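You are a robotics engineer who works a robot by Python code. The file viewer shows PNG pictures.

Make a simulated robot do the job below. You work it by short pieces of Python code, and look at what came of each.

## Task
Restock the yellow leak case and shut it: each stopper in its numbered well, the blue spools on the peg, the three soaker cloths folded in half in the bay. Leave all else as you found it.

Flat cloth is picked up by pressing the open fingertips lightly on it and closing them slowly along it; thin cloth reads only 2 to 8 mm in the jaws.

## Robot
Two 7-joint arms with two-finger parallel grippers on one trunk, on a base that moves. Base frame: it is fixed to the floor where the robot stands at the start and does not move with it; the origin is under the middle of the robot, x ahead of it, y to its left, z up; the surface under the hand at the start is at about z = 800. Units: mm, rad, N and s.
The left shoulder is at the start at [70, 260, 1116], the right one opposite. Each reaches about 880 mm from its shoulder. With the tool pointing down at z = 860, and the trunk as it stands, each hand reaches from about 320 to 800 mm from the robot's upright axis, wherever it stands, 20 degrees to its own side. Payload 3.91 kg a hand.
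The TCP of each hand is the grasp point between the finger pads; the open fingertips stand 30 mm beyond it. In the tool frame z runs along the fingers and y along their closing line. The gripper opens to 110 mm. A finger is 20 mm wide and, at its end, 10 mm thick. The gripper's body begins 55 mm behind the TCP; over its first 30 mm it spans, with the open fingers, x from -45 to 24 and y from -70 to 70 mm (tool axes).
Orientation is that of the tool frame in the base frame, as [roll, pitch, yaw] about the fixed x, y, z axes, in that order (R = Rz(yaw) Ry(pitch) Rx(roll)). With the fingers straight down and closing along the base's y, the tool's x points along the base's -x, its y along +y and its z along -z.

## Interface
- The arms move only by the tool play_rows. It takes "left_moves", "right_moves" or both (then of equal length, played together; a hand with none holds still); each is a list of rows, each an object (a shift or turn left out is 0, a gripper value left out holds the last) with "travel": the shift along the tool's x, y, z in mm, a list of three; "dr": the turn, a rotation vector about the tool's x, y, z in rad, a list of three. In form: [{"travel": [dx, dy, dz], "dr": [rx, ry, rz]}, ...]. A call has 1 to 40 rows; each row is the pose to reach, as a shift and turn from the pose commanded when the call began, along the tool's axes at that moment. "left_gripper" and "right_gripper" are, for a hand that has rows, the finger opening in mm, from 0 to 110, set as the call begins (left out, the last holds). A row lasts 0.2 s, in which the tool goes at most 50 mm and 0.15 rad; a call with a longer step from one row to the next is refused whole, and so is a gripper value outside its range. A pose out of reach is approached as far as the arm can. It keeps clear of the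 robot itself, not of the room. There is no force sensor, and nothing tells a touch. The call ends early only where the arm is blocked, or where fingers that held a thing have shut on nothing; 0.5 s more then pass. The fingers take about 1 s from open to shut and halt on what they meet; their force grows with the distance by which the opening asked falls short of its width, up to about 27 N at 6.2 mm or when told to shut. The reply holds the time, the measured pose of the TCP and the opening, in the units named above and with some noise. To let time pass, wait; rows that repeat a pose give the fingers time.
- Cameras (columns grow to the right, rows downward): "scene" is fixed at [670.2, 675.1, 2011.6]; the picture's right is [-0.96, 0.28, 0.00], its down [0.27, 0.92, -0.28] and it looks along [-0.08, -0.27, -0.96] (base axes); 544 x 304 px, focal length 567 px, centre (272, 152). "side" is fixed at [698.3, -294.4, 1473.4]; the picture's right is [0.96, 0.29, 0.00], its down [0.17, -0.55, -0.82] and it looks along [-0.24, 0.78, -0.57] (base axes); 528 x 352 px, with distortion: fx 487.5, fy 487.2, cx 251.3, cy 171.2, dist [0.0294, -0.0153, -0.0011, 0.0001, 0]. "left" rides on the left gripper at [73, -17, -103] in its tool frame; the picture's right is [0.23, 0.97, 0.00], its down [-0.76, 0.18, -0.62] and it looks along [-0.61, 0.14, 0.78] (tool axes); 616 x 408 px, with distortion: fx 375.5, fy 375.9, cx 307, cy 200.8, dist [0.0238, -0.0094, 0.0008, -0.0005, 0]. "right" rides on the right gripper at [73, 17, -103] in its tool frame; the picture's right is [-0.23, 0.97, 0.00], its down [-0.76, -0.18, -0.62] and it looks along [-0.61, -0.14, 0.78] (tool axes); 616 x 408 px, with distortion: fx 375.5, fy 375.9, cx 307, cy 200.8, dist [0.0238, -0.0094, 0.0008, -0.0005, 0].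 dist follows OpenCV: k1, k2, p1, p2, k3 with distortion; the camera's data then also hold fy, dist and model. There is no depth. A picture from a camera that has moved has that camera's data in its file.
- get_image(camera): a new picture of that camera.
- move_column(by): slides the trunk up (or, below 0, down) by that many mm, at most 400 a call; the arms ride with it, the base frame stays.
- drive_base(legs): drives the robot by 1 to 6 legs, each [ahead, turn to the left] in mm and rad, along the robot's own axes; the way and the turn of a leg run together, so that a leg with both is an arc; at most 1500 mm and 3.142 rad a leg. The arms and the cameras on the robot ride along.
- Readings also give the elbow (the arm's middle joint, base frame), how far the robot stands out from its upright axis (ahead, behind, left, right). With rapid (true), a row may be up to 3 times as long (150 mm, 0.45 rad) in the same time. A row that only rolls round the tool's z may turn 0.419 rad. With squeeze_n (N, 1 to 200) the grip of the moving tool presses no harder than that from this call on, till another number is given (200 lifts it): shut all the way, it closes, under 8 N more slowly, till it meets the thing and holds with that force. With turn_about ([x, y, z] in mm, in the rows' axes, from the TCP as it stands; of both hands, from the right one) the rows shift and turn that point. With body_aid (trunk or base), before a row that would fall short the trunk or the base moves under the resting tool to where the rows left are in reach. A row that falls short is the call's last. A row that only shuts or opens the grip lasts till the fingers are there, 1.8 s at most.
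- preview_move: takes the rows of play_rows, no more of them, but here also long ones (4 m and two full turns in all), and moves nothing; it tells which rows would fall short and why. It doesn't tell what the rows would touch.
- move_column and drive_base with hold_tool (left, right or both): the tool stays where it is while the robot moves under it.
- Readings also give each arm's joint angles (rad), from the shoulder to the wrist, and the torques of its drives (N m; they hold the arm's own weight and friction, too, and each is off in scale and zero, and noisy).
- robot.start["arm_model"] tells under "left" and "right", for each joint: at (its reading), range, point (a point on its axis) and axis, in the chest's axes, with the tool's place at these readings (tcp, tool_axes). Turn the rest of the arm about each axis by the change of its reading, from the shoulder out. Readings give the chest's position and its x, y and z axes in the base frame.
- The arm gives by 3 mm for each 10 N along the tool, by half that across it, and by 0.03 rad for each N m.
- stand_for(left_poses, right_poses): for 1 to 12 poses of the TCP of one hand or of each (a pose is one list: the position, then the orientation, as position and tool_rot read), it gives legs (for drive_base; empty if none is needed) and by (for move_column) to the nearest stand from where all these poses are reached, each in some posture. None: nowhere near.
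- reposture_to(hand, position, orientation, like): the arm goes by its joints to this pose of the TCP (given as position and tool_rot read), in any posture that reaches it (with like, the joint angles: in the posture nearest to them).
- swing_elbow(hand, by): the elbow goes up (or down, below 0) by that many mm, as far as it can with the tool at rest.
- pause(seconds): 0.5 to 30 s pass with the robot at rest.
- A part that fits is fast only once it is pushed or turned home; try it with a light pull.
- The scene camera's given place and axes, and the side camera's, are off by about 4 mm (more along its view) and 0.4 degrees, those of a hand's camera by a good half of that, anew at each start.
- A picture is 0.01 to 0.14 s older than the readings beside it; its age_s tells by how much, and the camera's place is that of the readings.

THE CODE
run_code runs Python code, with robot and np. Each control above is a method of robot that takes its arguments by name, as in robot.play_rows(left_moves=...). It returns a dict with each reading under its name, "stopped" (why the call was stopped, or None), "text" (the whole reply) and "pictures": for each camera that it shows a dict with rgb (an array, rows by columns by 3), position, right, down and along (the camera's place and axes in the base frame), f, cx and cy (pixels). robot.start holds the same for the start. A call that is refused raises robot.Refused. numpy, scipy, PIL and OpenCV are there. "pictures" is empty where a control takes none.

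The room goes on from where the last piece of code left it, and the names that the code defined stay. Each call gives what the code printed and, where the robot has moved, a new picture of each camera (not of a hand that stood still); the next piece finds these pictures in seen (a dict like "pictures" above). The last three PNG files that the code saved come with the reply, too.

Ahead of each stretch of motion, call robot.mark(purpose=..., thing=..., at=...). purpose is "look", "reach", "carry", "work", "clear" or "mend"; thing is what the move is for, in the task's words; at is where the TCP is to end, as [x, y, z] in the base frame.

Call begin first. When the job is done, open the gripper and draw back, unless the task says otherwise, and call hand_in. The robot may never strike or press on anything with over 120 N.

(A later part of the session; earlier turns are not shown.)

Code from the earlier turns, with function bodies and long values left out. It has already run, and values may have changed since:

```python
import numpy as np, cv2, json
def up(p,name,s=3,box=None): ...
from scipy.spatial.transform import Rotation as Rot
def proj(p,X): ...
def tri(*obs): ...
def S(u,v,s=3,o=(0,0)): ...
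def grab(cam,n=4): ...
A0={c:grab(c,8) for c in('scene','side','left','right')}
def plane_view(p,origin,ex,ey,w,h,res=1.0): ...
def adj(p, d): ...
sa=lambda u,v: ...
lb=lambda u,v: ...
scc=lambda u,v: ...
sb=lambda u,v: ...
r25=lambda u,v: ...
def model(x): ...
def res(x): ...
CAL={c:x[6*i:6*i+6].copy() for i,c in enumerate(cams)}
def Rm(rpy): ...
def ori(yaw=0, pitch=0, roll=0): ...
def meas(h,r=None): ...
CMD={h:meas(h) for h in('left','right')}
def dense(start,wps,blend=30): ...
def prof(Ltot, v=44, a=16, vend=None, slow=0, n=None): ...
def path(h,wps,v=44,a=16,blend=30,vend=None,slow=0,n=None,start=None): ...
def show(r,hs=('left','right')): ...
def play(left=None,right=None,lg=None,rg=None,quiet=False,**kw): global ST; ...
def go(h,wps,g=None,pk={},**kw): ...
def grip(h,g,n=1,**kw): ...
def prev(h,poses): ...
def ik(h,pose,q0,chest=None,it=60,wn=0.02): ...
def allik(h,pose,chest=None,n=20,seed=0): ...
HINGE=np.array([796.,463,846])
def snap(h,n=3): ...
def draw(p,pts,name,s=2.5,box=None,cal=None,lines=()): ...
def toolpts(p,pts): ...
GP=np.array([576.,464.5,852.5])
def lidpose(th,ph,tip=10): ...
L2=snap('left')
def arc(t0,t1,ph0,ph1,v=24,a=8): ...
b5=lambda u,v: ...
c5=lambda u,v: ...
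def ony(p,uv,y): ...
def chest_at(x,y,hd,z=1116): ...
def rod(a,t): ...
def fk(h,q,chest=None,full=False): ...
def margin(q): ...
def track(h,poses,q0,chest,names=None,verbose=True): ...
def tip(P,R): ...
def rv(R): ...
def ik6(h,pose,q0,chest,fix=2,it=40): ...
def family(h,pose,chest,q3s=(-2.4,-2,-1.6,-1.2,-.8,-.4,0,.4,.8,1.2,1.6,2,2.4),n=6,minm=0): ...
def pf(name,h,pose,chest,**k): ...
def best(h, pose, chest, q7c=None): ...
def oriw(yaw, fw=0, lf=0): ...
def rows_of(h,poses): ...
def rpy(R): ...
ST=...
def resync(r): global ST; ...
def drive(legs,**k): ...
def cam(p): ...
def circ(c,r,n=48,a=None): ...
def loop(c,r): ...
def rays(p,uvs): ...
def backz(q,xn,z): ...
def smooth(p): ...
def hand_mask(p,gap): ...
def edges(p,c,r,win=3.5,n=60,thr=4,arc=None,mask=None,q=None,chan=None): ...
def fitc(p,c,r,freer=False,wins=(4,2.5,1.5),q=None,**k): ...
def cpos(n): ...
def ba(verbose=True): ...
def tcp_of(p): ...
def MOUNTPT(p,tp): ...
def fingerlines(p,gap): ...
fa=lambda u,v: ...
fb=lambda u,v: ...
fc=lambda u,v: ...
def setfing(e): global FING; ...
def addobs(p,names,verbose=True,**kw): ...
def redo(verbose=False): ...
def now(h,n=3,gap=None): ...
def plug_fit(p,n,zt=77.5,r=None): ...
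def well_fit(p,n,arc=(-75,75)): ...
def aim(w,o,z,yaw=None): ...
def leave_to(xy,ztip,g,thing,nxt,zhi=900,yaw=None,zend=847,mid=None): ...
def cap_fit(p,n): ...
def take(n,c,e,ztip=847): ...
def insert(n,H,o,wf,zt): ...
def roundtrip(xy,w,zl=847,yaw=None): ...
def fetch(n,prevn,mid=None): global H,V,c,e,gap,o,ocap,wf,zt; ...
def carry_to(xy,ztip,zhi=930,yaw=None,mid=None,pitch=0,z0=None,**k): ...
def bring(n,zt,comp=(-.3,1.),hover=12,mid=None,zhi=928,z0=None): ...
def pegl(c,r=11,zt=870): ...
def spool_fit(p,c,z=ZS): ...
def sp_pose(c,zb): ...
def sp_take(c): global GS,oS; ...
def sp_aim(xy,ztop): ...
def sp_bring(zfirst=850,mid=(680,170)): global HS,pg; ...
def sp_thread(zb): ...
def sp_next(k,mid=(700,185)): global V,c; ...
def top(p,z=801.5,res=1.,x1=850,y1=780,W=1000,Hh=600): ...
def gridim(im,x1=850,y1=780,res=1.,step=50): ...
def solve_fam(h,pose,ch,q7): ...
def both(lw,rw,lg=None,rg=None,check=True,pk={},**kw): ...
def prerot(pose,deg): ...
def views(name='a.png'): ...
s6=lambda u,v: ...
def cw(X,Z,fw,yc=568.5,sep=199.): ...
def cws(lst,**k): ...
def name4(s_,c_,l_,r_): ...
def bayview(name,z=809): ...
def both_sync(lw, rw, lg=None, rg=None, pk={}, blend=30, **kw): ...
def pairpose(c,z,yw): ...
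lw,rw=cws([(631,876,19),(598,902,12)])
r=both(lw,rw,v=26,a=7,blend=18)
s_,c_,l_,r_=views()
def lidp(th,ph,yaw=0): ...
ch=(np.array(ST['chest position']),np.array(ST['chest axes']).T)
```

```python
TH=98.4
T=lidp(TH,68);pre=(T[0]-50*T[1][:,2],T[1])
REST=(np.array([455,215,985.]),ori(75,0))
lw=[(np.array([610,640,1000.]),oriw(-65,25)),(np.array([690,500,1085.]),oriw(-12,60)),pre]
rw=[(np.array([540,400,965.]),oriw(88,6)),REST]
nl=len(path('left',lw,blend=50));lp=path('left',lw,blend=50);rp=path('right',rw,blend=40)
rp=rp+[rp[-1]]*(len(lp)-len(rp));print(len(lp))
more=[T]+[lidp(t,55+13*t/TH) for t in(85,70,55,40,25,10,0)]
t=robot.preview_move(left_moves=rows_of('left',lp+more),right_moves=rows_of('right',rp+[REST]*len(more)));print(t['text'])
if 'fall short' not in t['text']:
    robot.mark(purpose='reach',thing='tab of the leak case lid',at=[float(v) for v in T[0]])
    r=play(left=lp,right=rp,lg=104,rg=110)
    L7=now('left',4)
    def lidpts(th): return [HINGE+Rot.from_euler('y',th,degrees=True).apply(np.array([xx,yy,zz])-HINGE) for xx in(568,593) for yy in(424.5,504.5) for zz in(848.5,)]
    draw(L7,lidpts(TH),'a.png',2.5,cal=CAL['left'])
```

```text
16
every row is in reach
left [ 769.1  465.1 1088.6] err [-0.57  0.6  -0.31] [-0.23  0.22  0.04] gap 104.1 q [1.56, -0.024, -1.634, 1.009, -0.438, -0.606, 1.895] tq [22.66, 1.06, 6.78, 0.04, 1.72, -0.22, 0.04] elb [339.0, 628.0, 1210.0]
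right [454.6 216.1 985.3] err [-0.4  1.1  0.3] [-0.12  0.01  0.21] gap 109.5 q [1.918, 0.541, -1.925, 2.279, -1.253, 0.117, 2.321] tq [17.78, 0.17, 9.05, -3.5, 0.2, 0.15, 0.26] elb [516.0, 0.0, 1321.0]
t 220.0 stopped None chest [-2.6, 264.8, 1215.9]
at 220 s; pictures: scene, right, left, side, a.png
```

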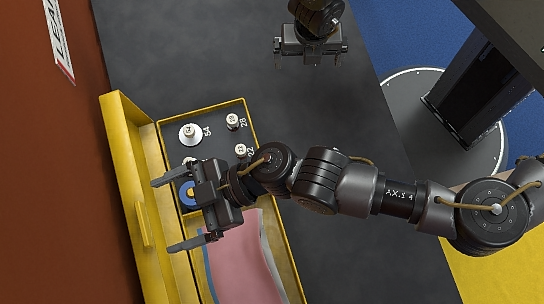

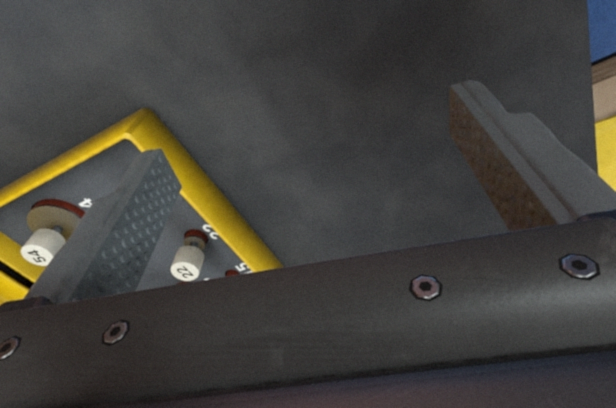

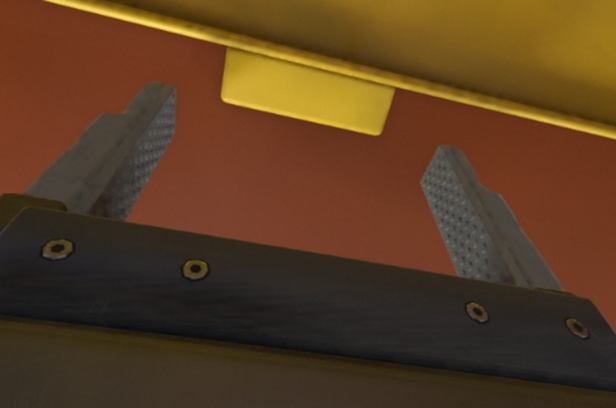

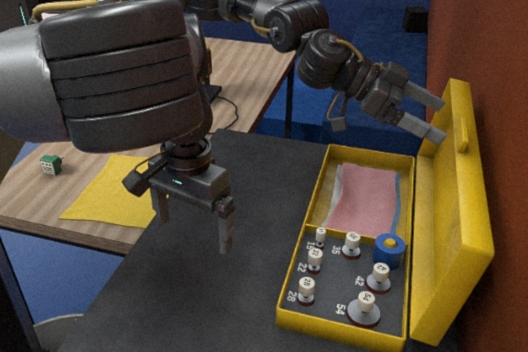

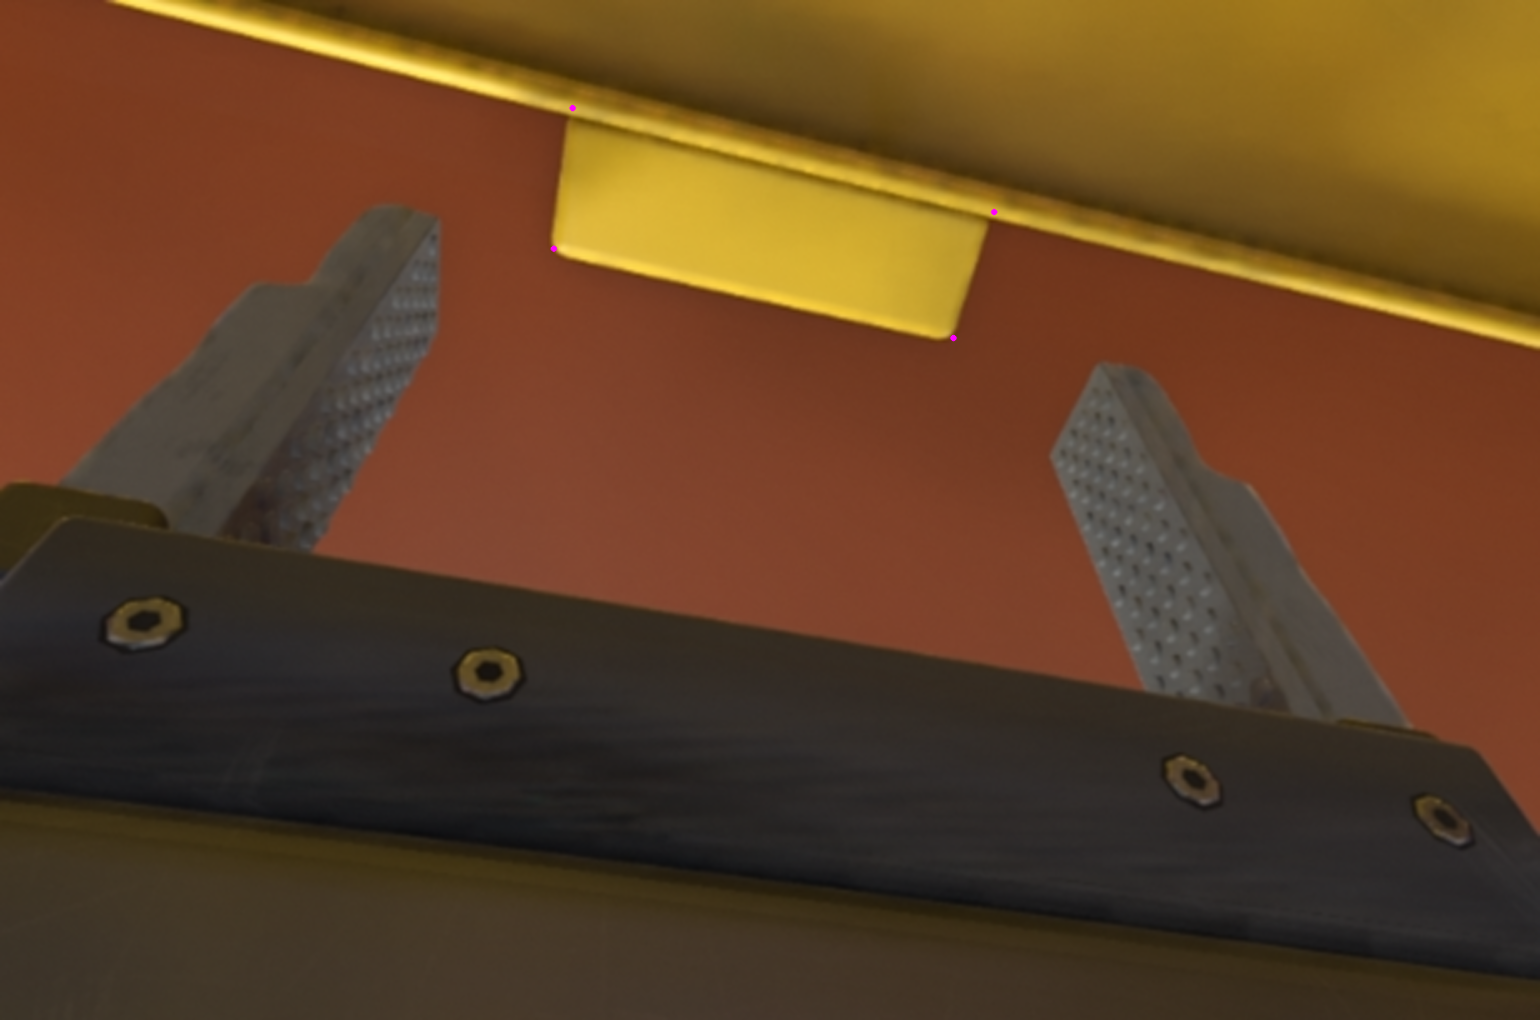

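```python
T=lidp(TH,68)
r=go('left',[(T[0]-[0,.6,0],T[1])],v=24,a=10,pk=dict(quiet=True))
r=grip('left',0,squeeze_n=14)
if 77<r['left_finger_gap']<82:
    robot.mark(purpose='work',thing='lid of the leak case',at=[float(v) for v in lidp(0,55)[0]])
    Lt=np.radians(TH-6)*220
    ps=[]
    for s in prof(Lt,24,7):
        t=TH-(TH-6)*s/Lt;P_,R_=lidp(t,55+13*t/TH);ps.append((P_-[0,.5,0],R_))
    tt=prev('left',ps)
    if 'fall short' not in tt['text']:
        r=play(left=ps);L8=now('left',2);up(L8,'a.png',2)
```

```text
left [ 815.5  464.2 1070. ] err [-0.52  0.3  -0.18] [-0.12  0.22 -0.21] gap 79.9 q [1.513, -0.22, -1.649, 0.543, -0.344, -0.363, 1.759] tq [23.16, 0.97, 4.11, 0.16, 1.67, 0.06, 0.19] elb [350.0, 555.0, 1192.0]
t 222.8 stopped None chest [-2.9, 264.7, 1215.9]
every row is in reach
left [561.5 464.4 885.9] err [ 0.16  0.4  -0.8 ] [-0.05 -0.41  0.13] gap 80.0 q [1.311, 0.251, -1.843, 1.738, -0.407, -1.075, 2.072] tq [17.88, 1.24, 7.35, 2.17, 0.61, -0.58, 0.09] elb [285.0, 720.0, 1113.0]
t 226.8 stopped None chest [-2.3, 264.4, 1216.9]
at 227 s; pictures: scene, left, side, a.png
```

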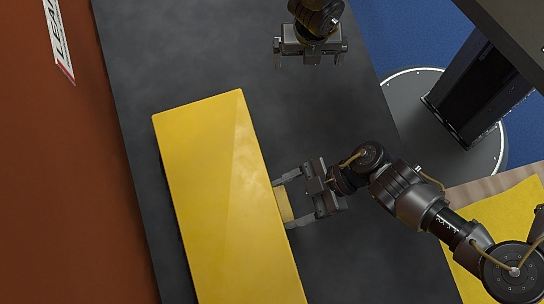

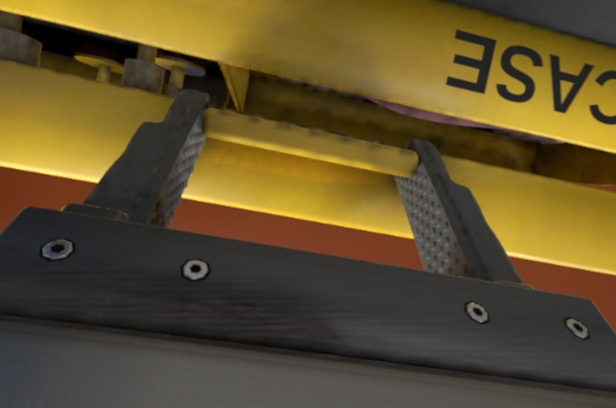

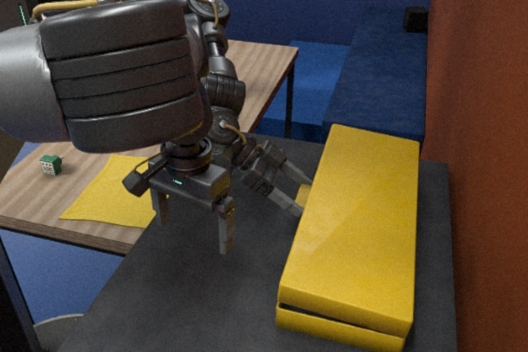

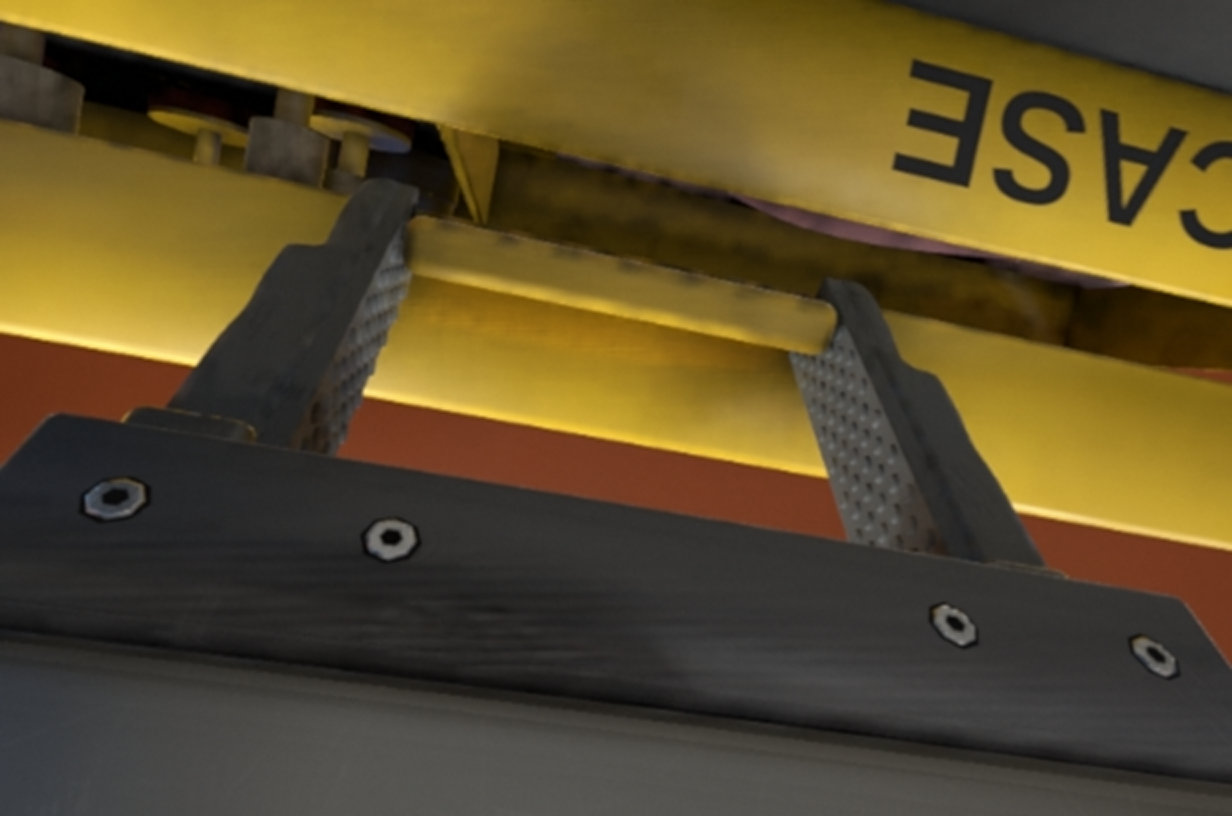

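```python
Lt=np.radians(6)*220;ps=[]
for s in prof(Lt,8,4):
    t=6-6*s/Lt;P_,R_=lidp(t,55+13*t/TH);ps.append((P_-[0,.5,0],R_))
r=play(left=ps);L9=now('left',3)
up(np.vstack([L2['rgb'][:260],L9['rgb'][:260]]),'a.png',2.4)
```

```text
left [559.8 464.3 868.7] err [0.18 0.3  4.73] [ 0.01 -0.81  0.11] gap 79.9 q [1.307, 0.237, -1.899, 1.707, -0.344, -1.058, 2.058] tq [12.32, 1.11, 2.49, 3.34, -0.53, 0.8, 0.16] elb [286.0, 716.0, 1109.0]
t 228.1 stopped None chest [-4.0, 264.2, 1216.0]
at 228 s; pictures: scene, left, side, a.png
```

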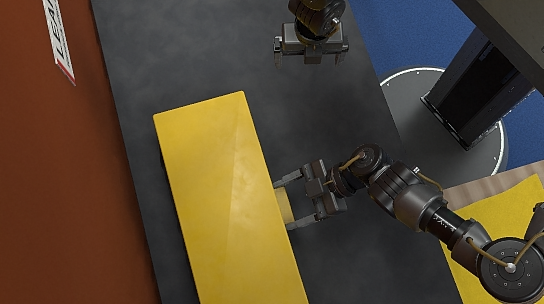

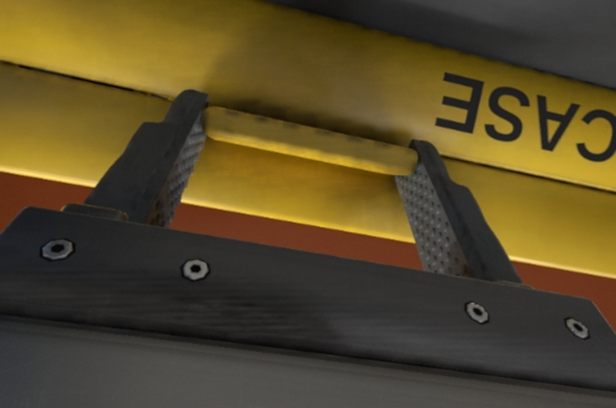

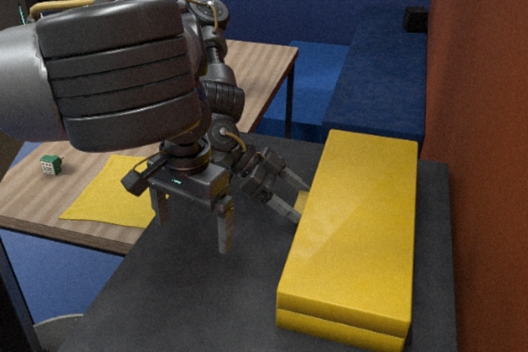

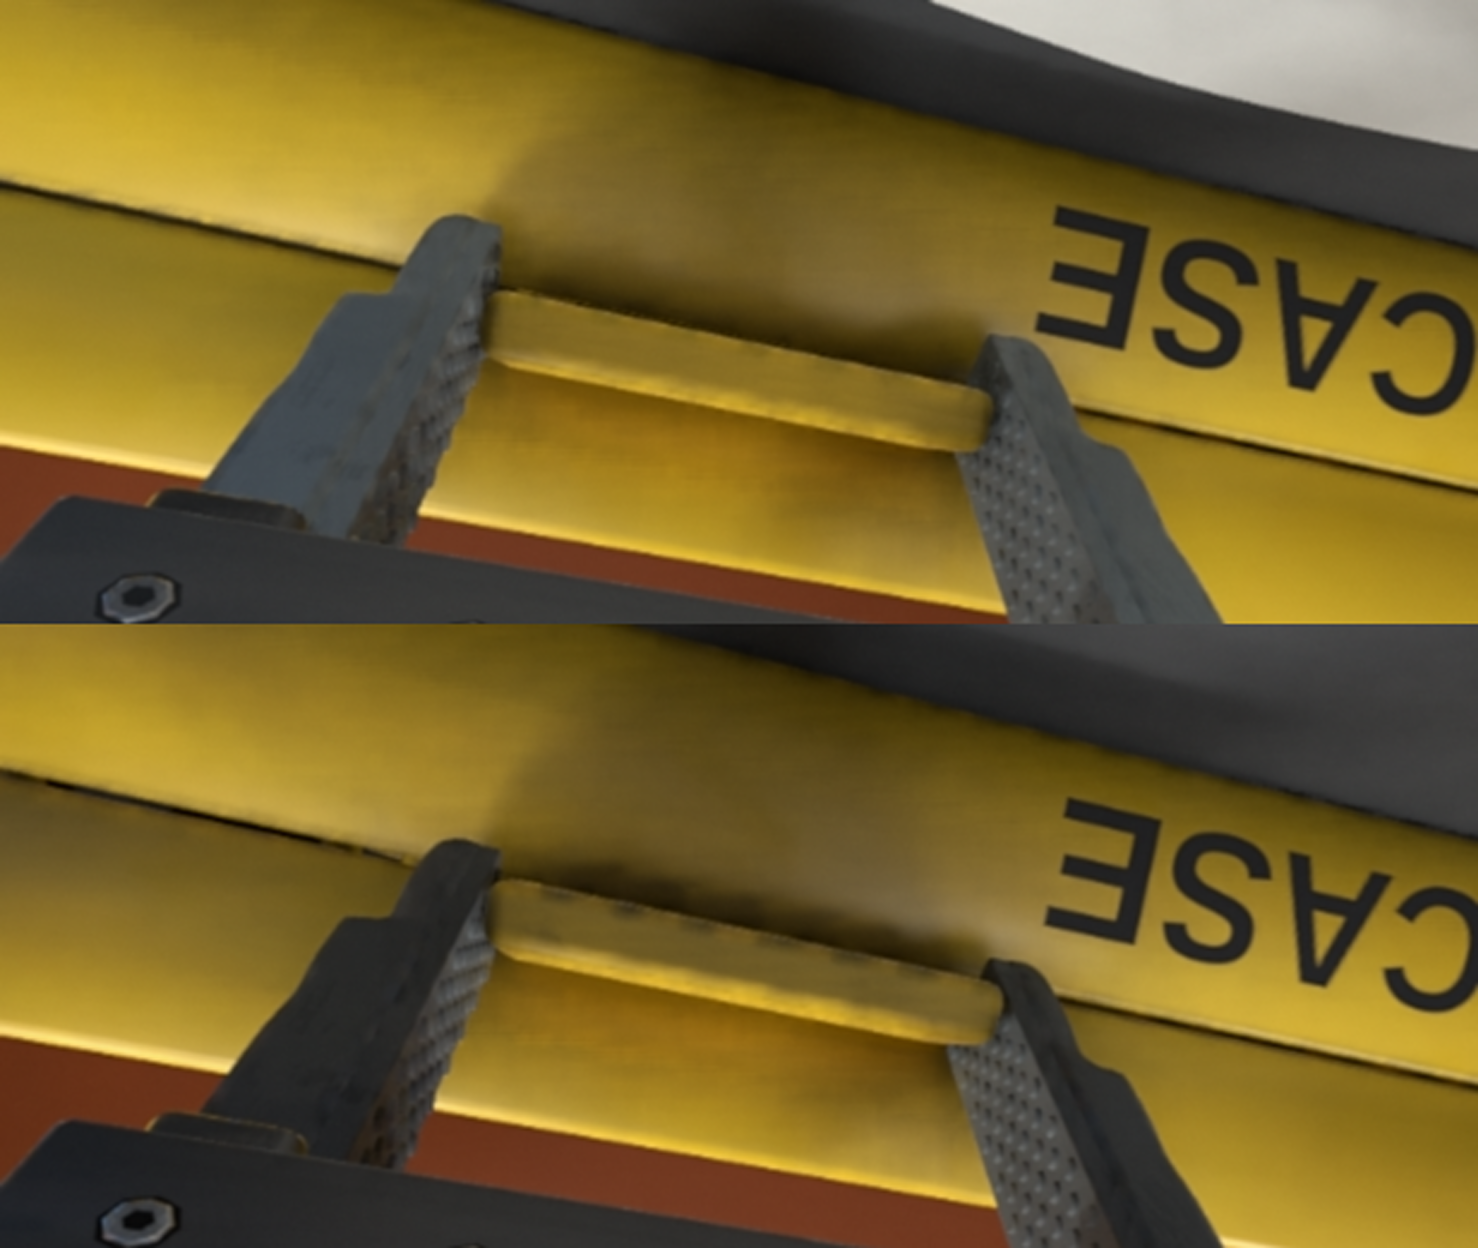

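```python
robot.mark(purpose='clear',thing='lid of the leak case',at=[455.,500.,975.])
r=grip('left',110,quiet=True,squeeze_n=200)
p,R=CMD['left']
pth=path('left',[(p-55*R[:,2],R),(np.array([455,500,975.]),oriw(0,30))],v=36,a=10,blend=25)
t=prev('left',pth)
if 'fall short' not in t['text']: r=play(left=pth)
F={c:grab(c,6) for c in('scene','side')}
up(np.hstack([A0['side']['rgb'][110:352,250:470],F['side']['rgb'][110:352,250:470]]),'a.png',3.5)
up(np.vstack([A0['scene']['rgb'],F['scene']['rgb']]),'b.png',2)
for c,box in(('side',(345,125,430,350)),('scene',(145,110,235,304))):
    g=lambda p:cv2.cvtColor(p['rgb'][box[1]:box[3],box[0]:box[2]],cv2.COLOR_RGB2GRAY).astype(np.float32)
    print(c,cv2.phaseCorrelate(g(A0[c]),g(F[c])))
```

```text
every row is in reach
left [454.6 500.6 974.8] err [-0.4  0.6 -0.2] [-0.02  0.21 -0.1 ] gap 109.9 q [1.623, 0.272, -1.651, 2.063, -1.408, -0.503, 2.979] tq [17.76, 0.67, 7.26, -0.23, 0.04, -0.23, 0.09] elb [294.0, 731.0, 1235.0]
t 231.2 stopped None chest [-2.7, 264.6, 1218.4]
side ((-0.18797545688759953, 0.3613586366062975), 0.918734662844811)
scene ((0.16305447337930445, -0.013332241056957628), 0.9800427301194933)
at 231 s; pictures: scene, left, side, a.png, b.png
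```

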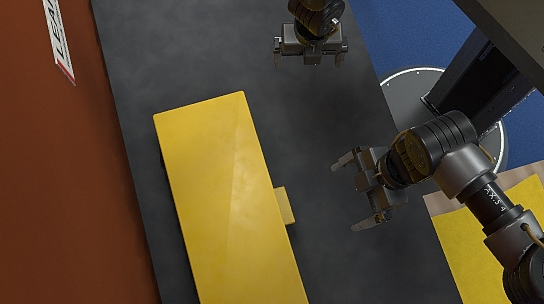

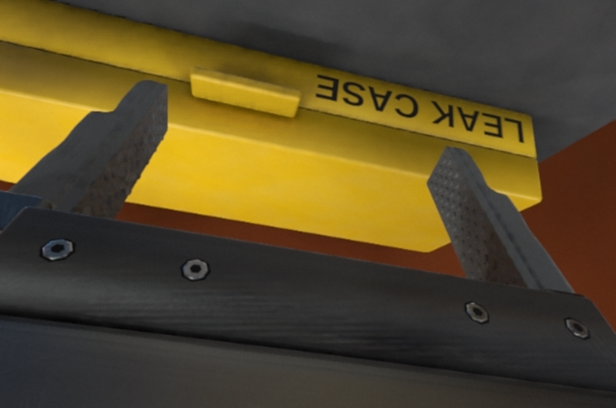

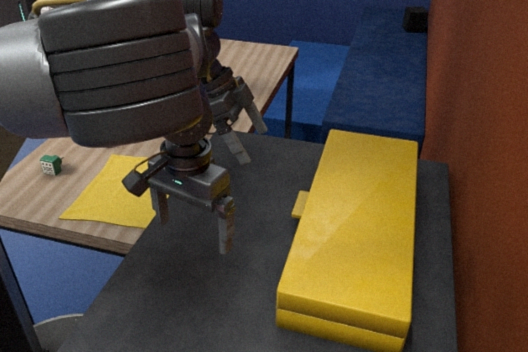

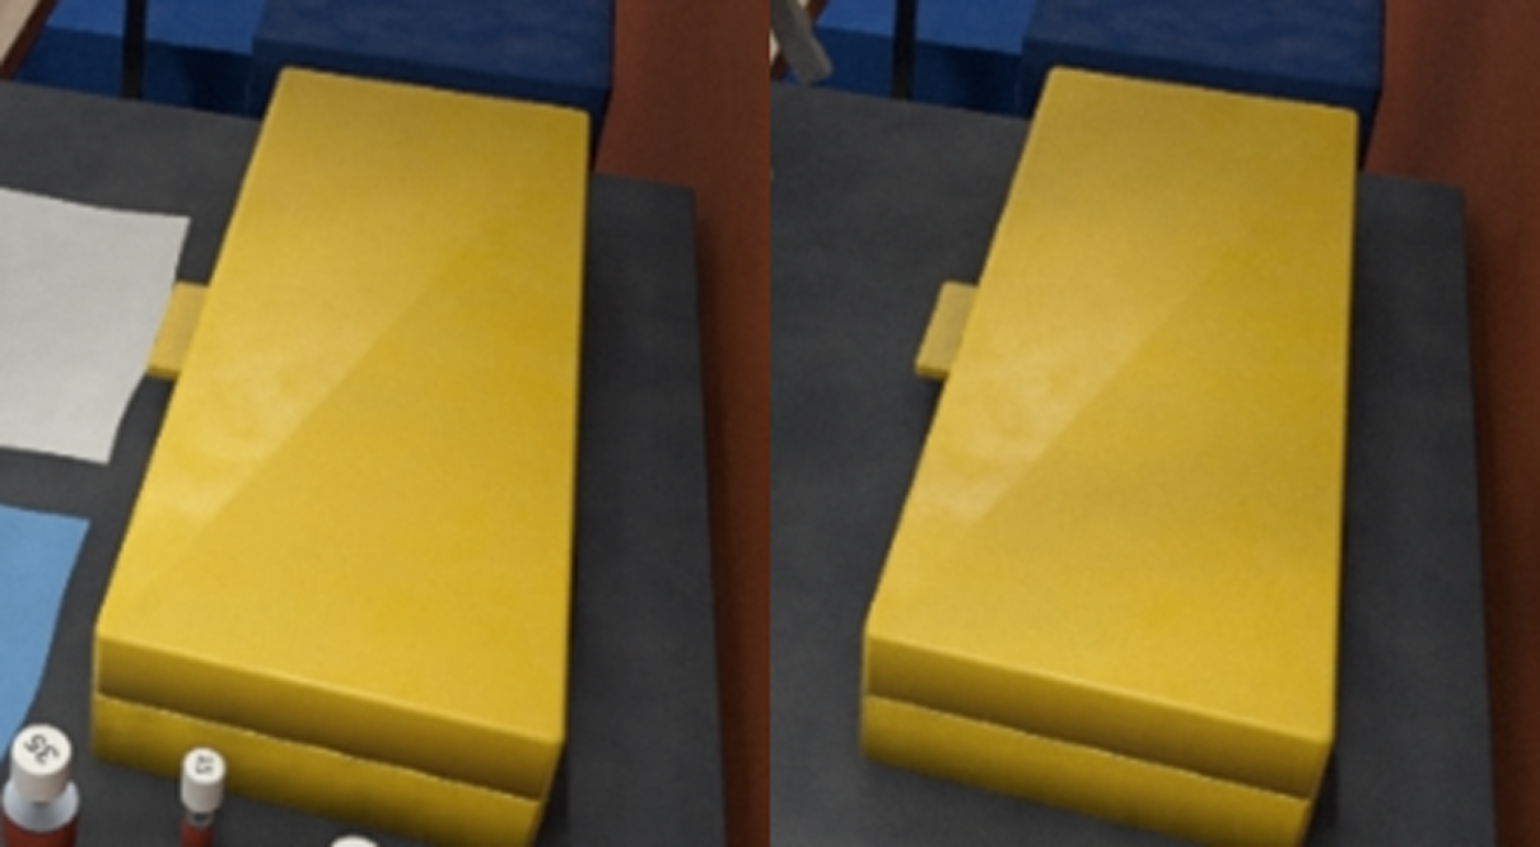

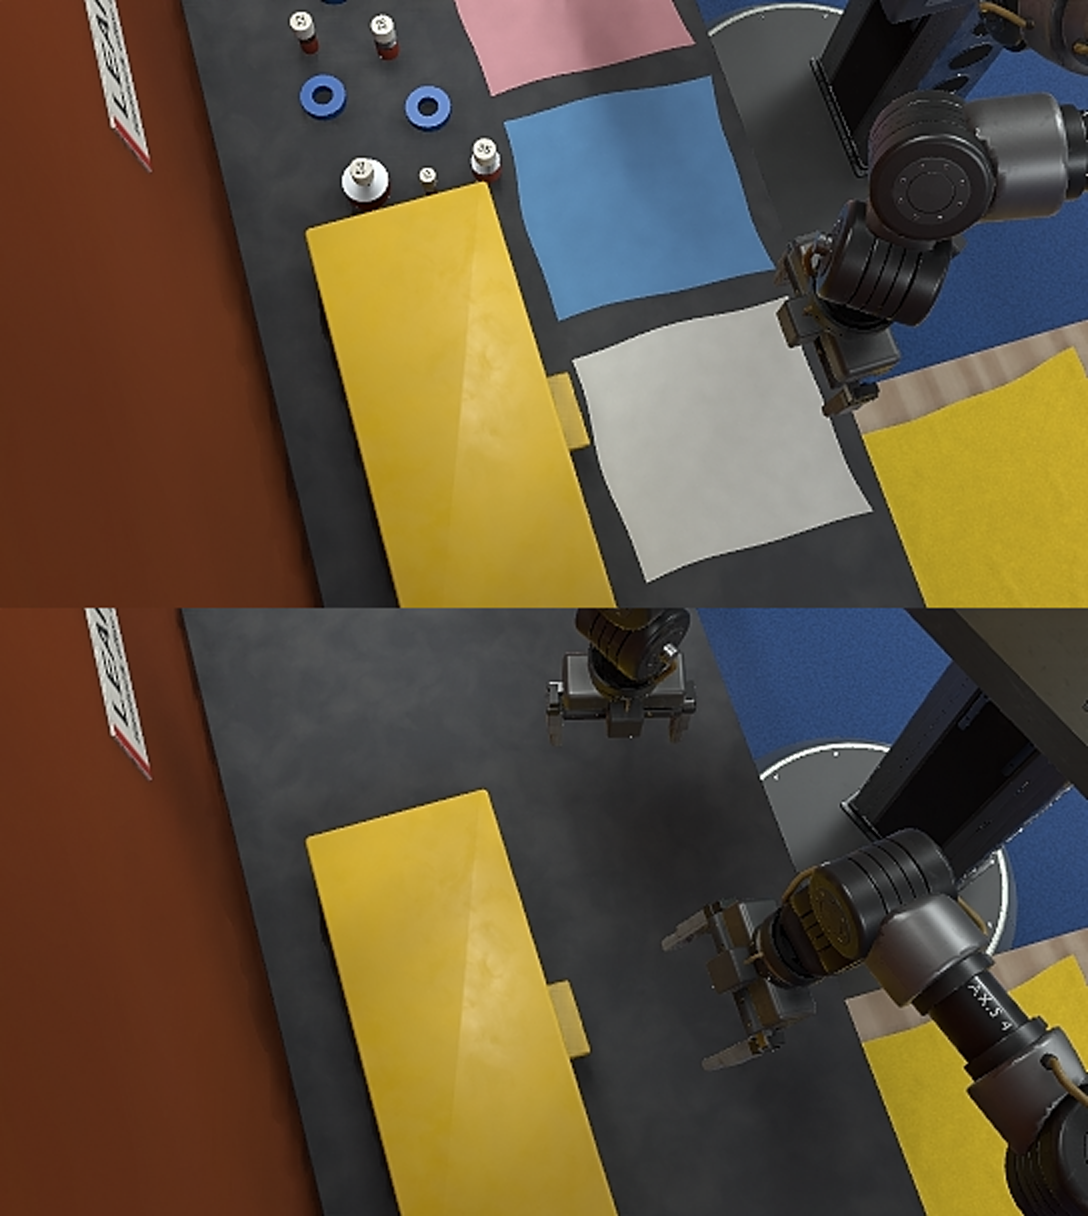

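Request:
hand_in()

```text
Handed in.
```

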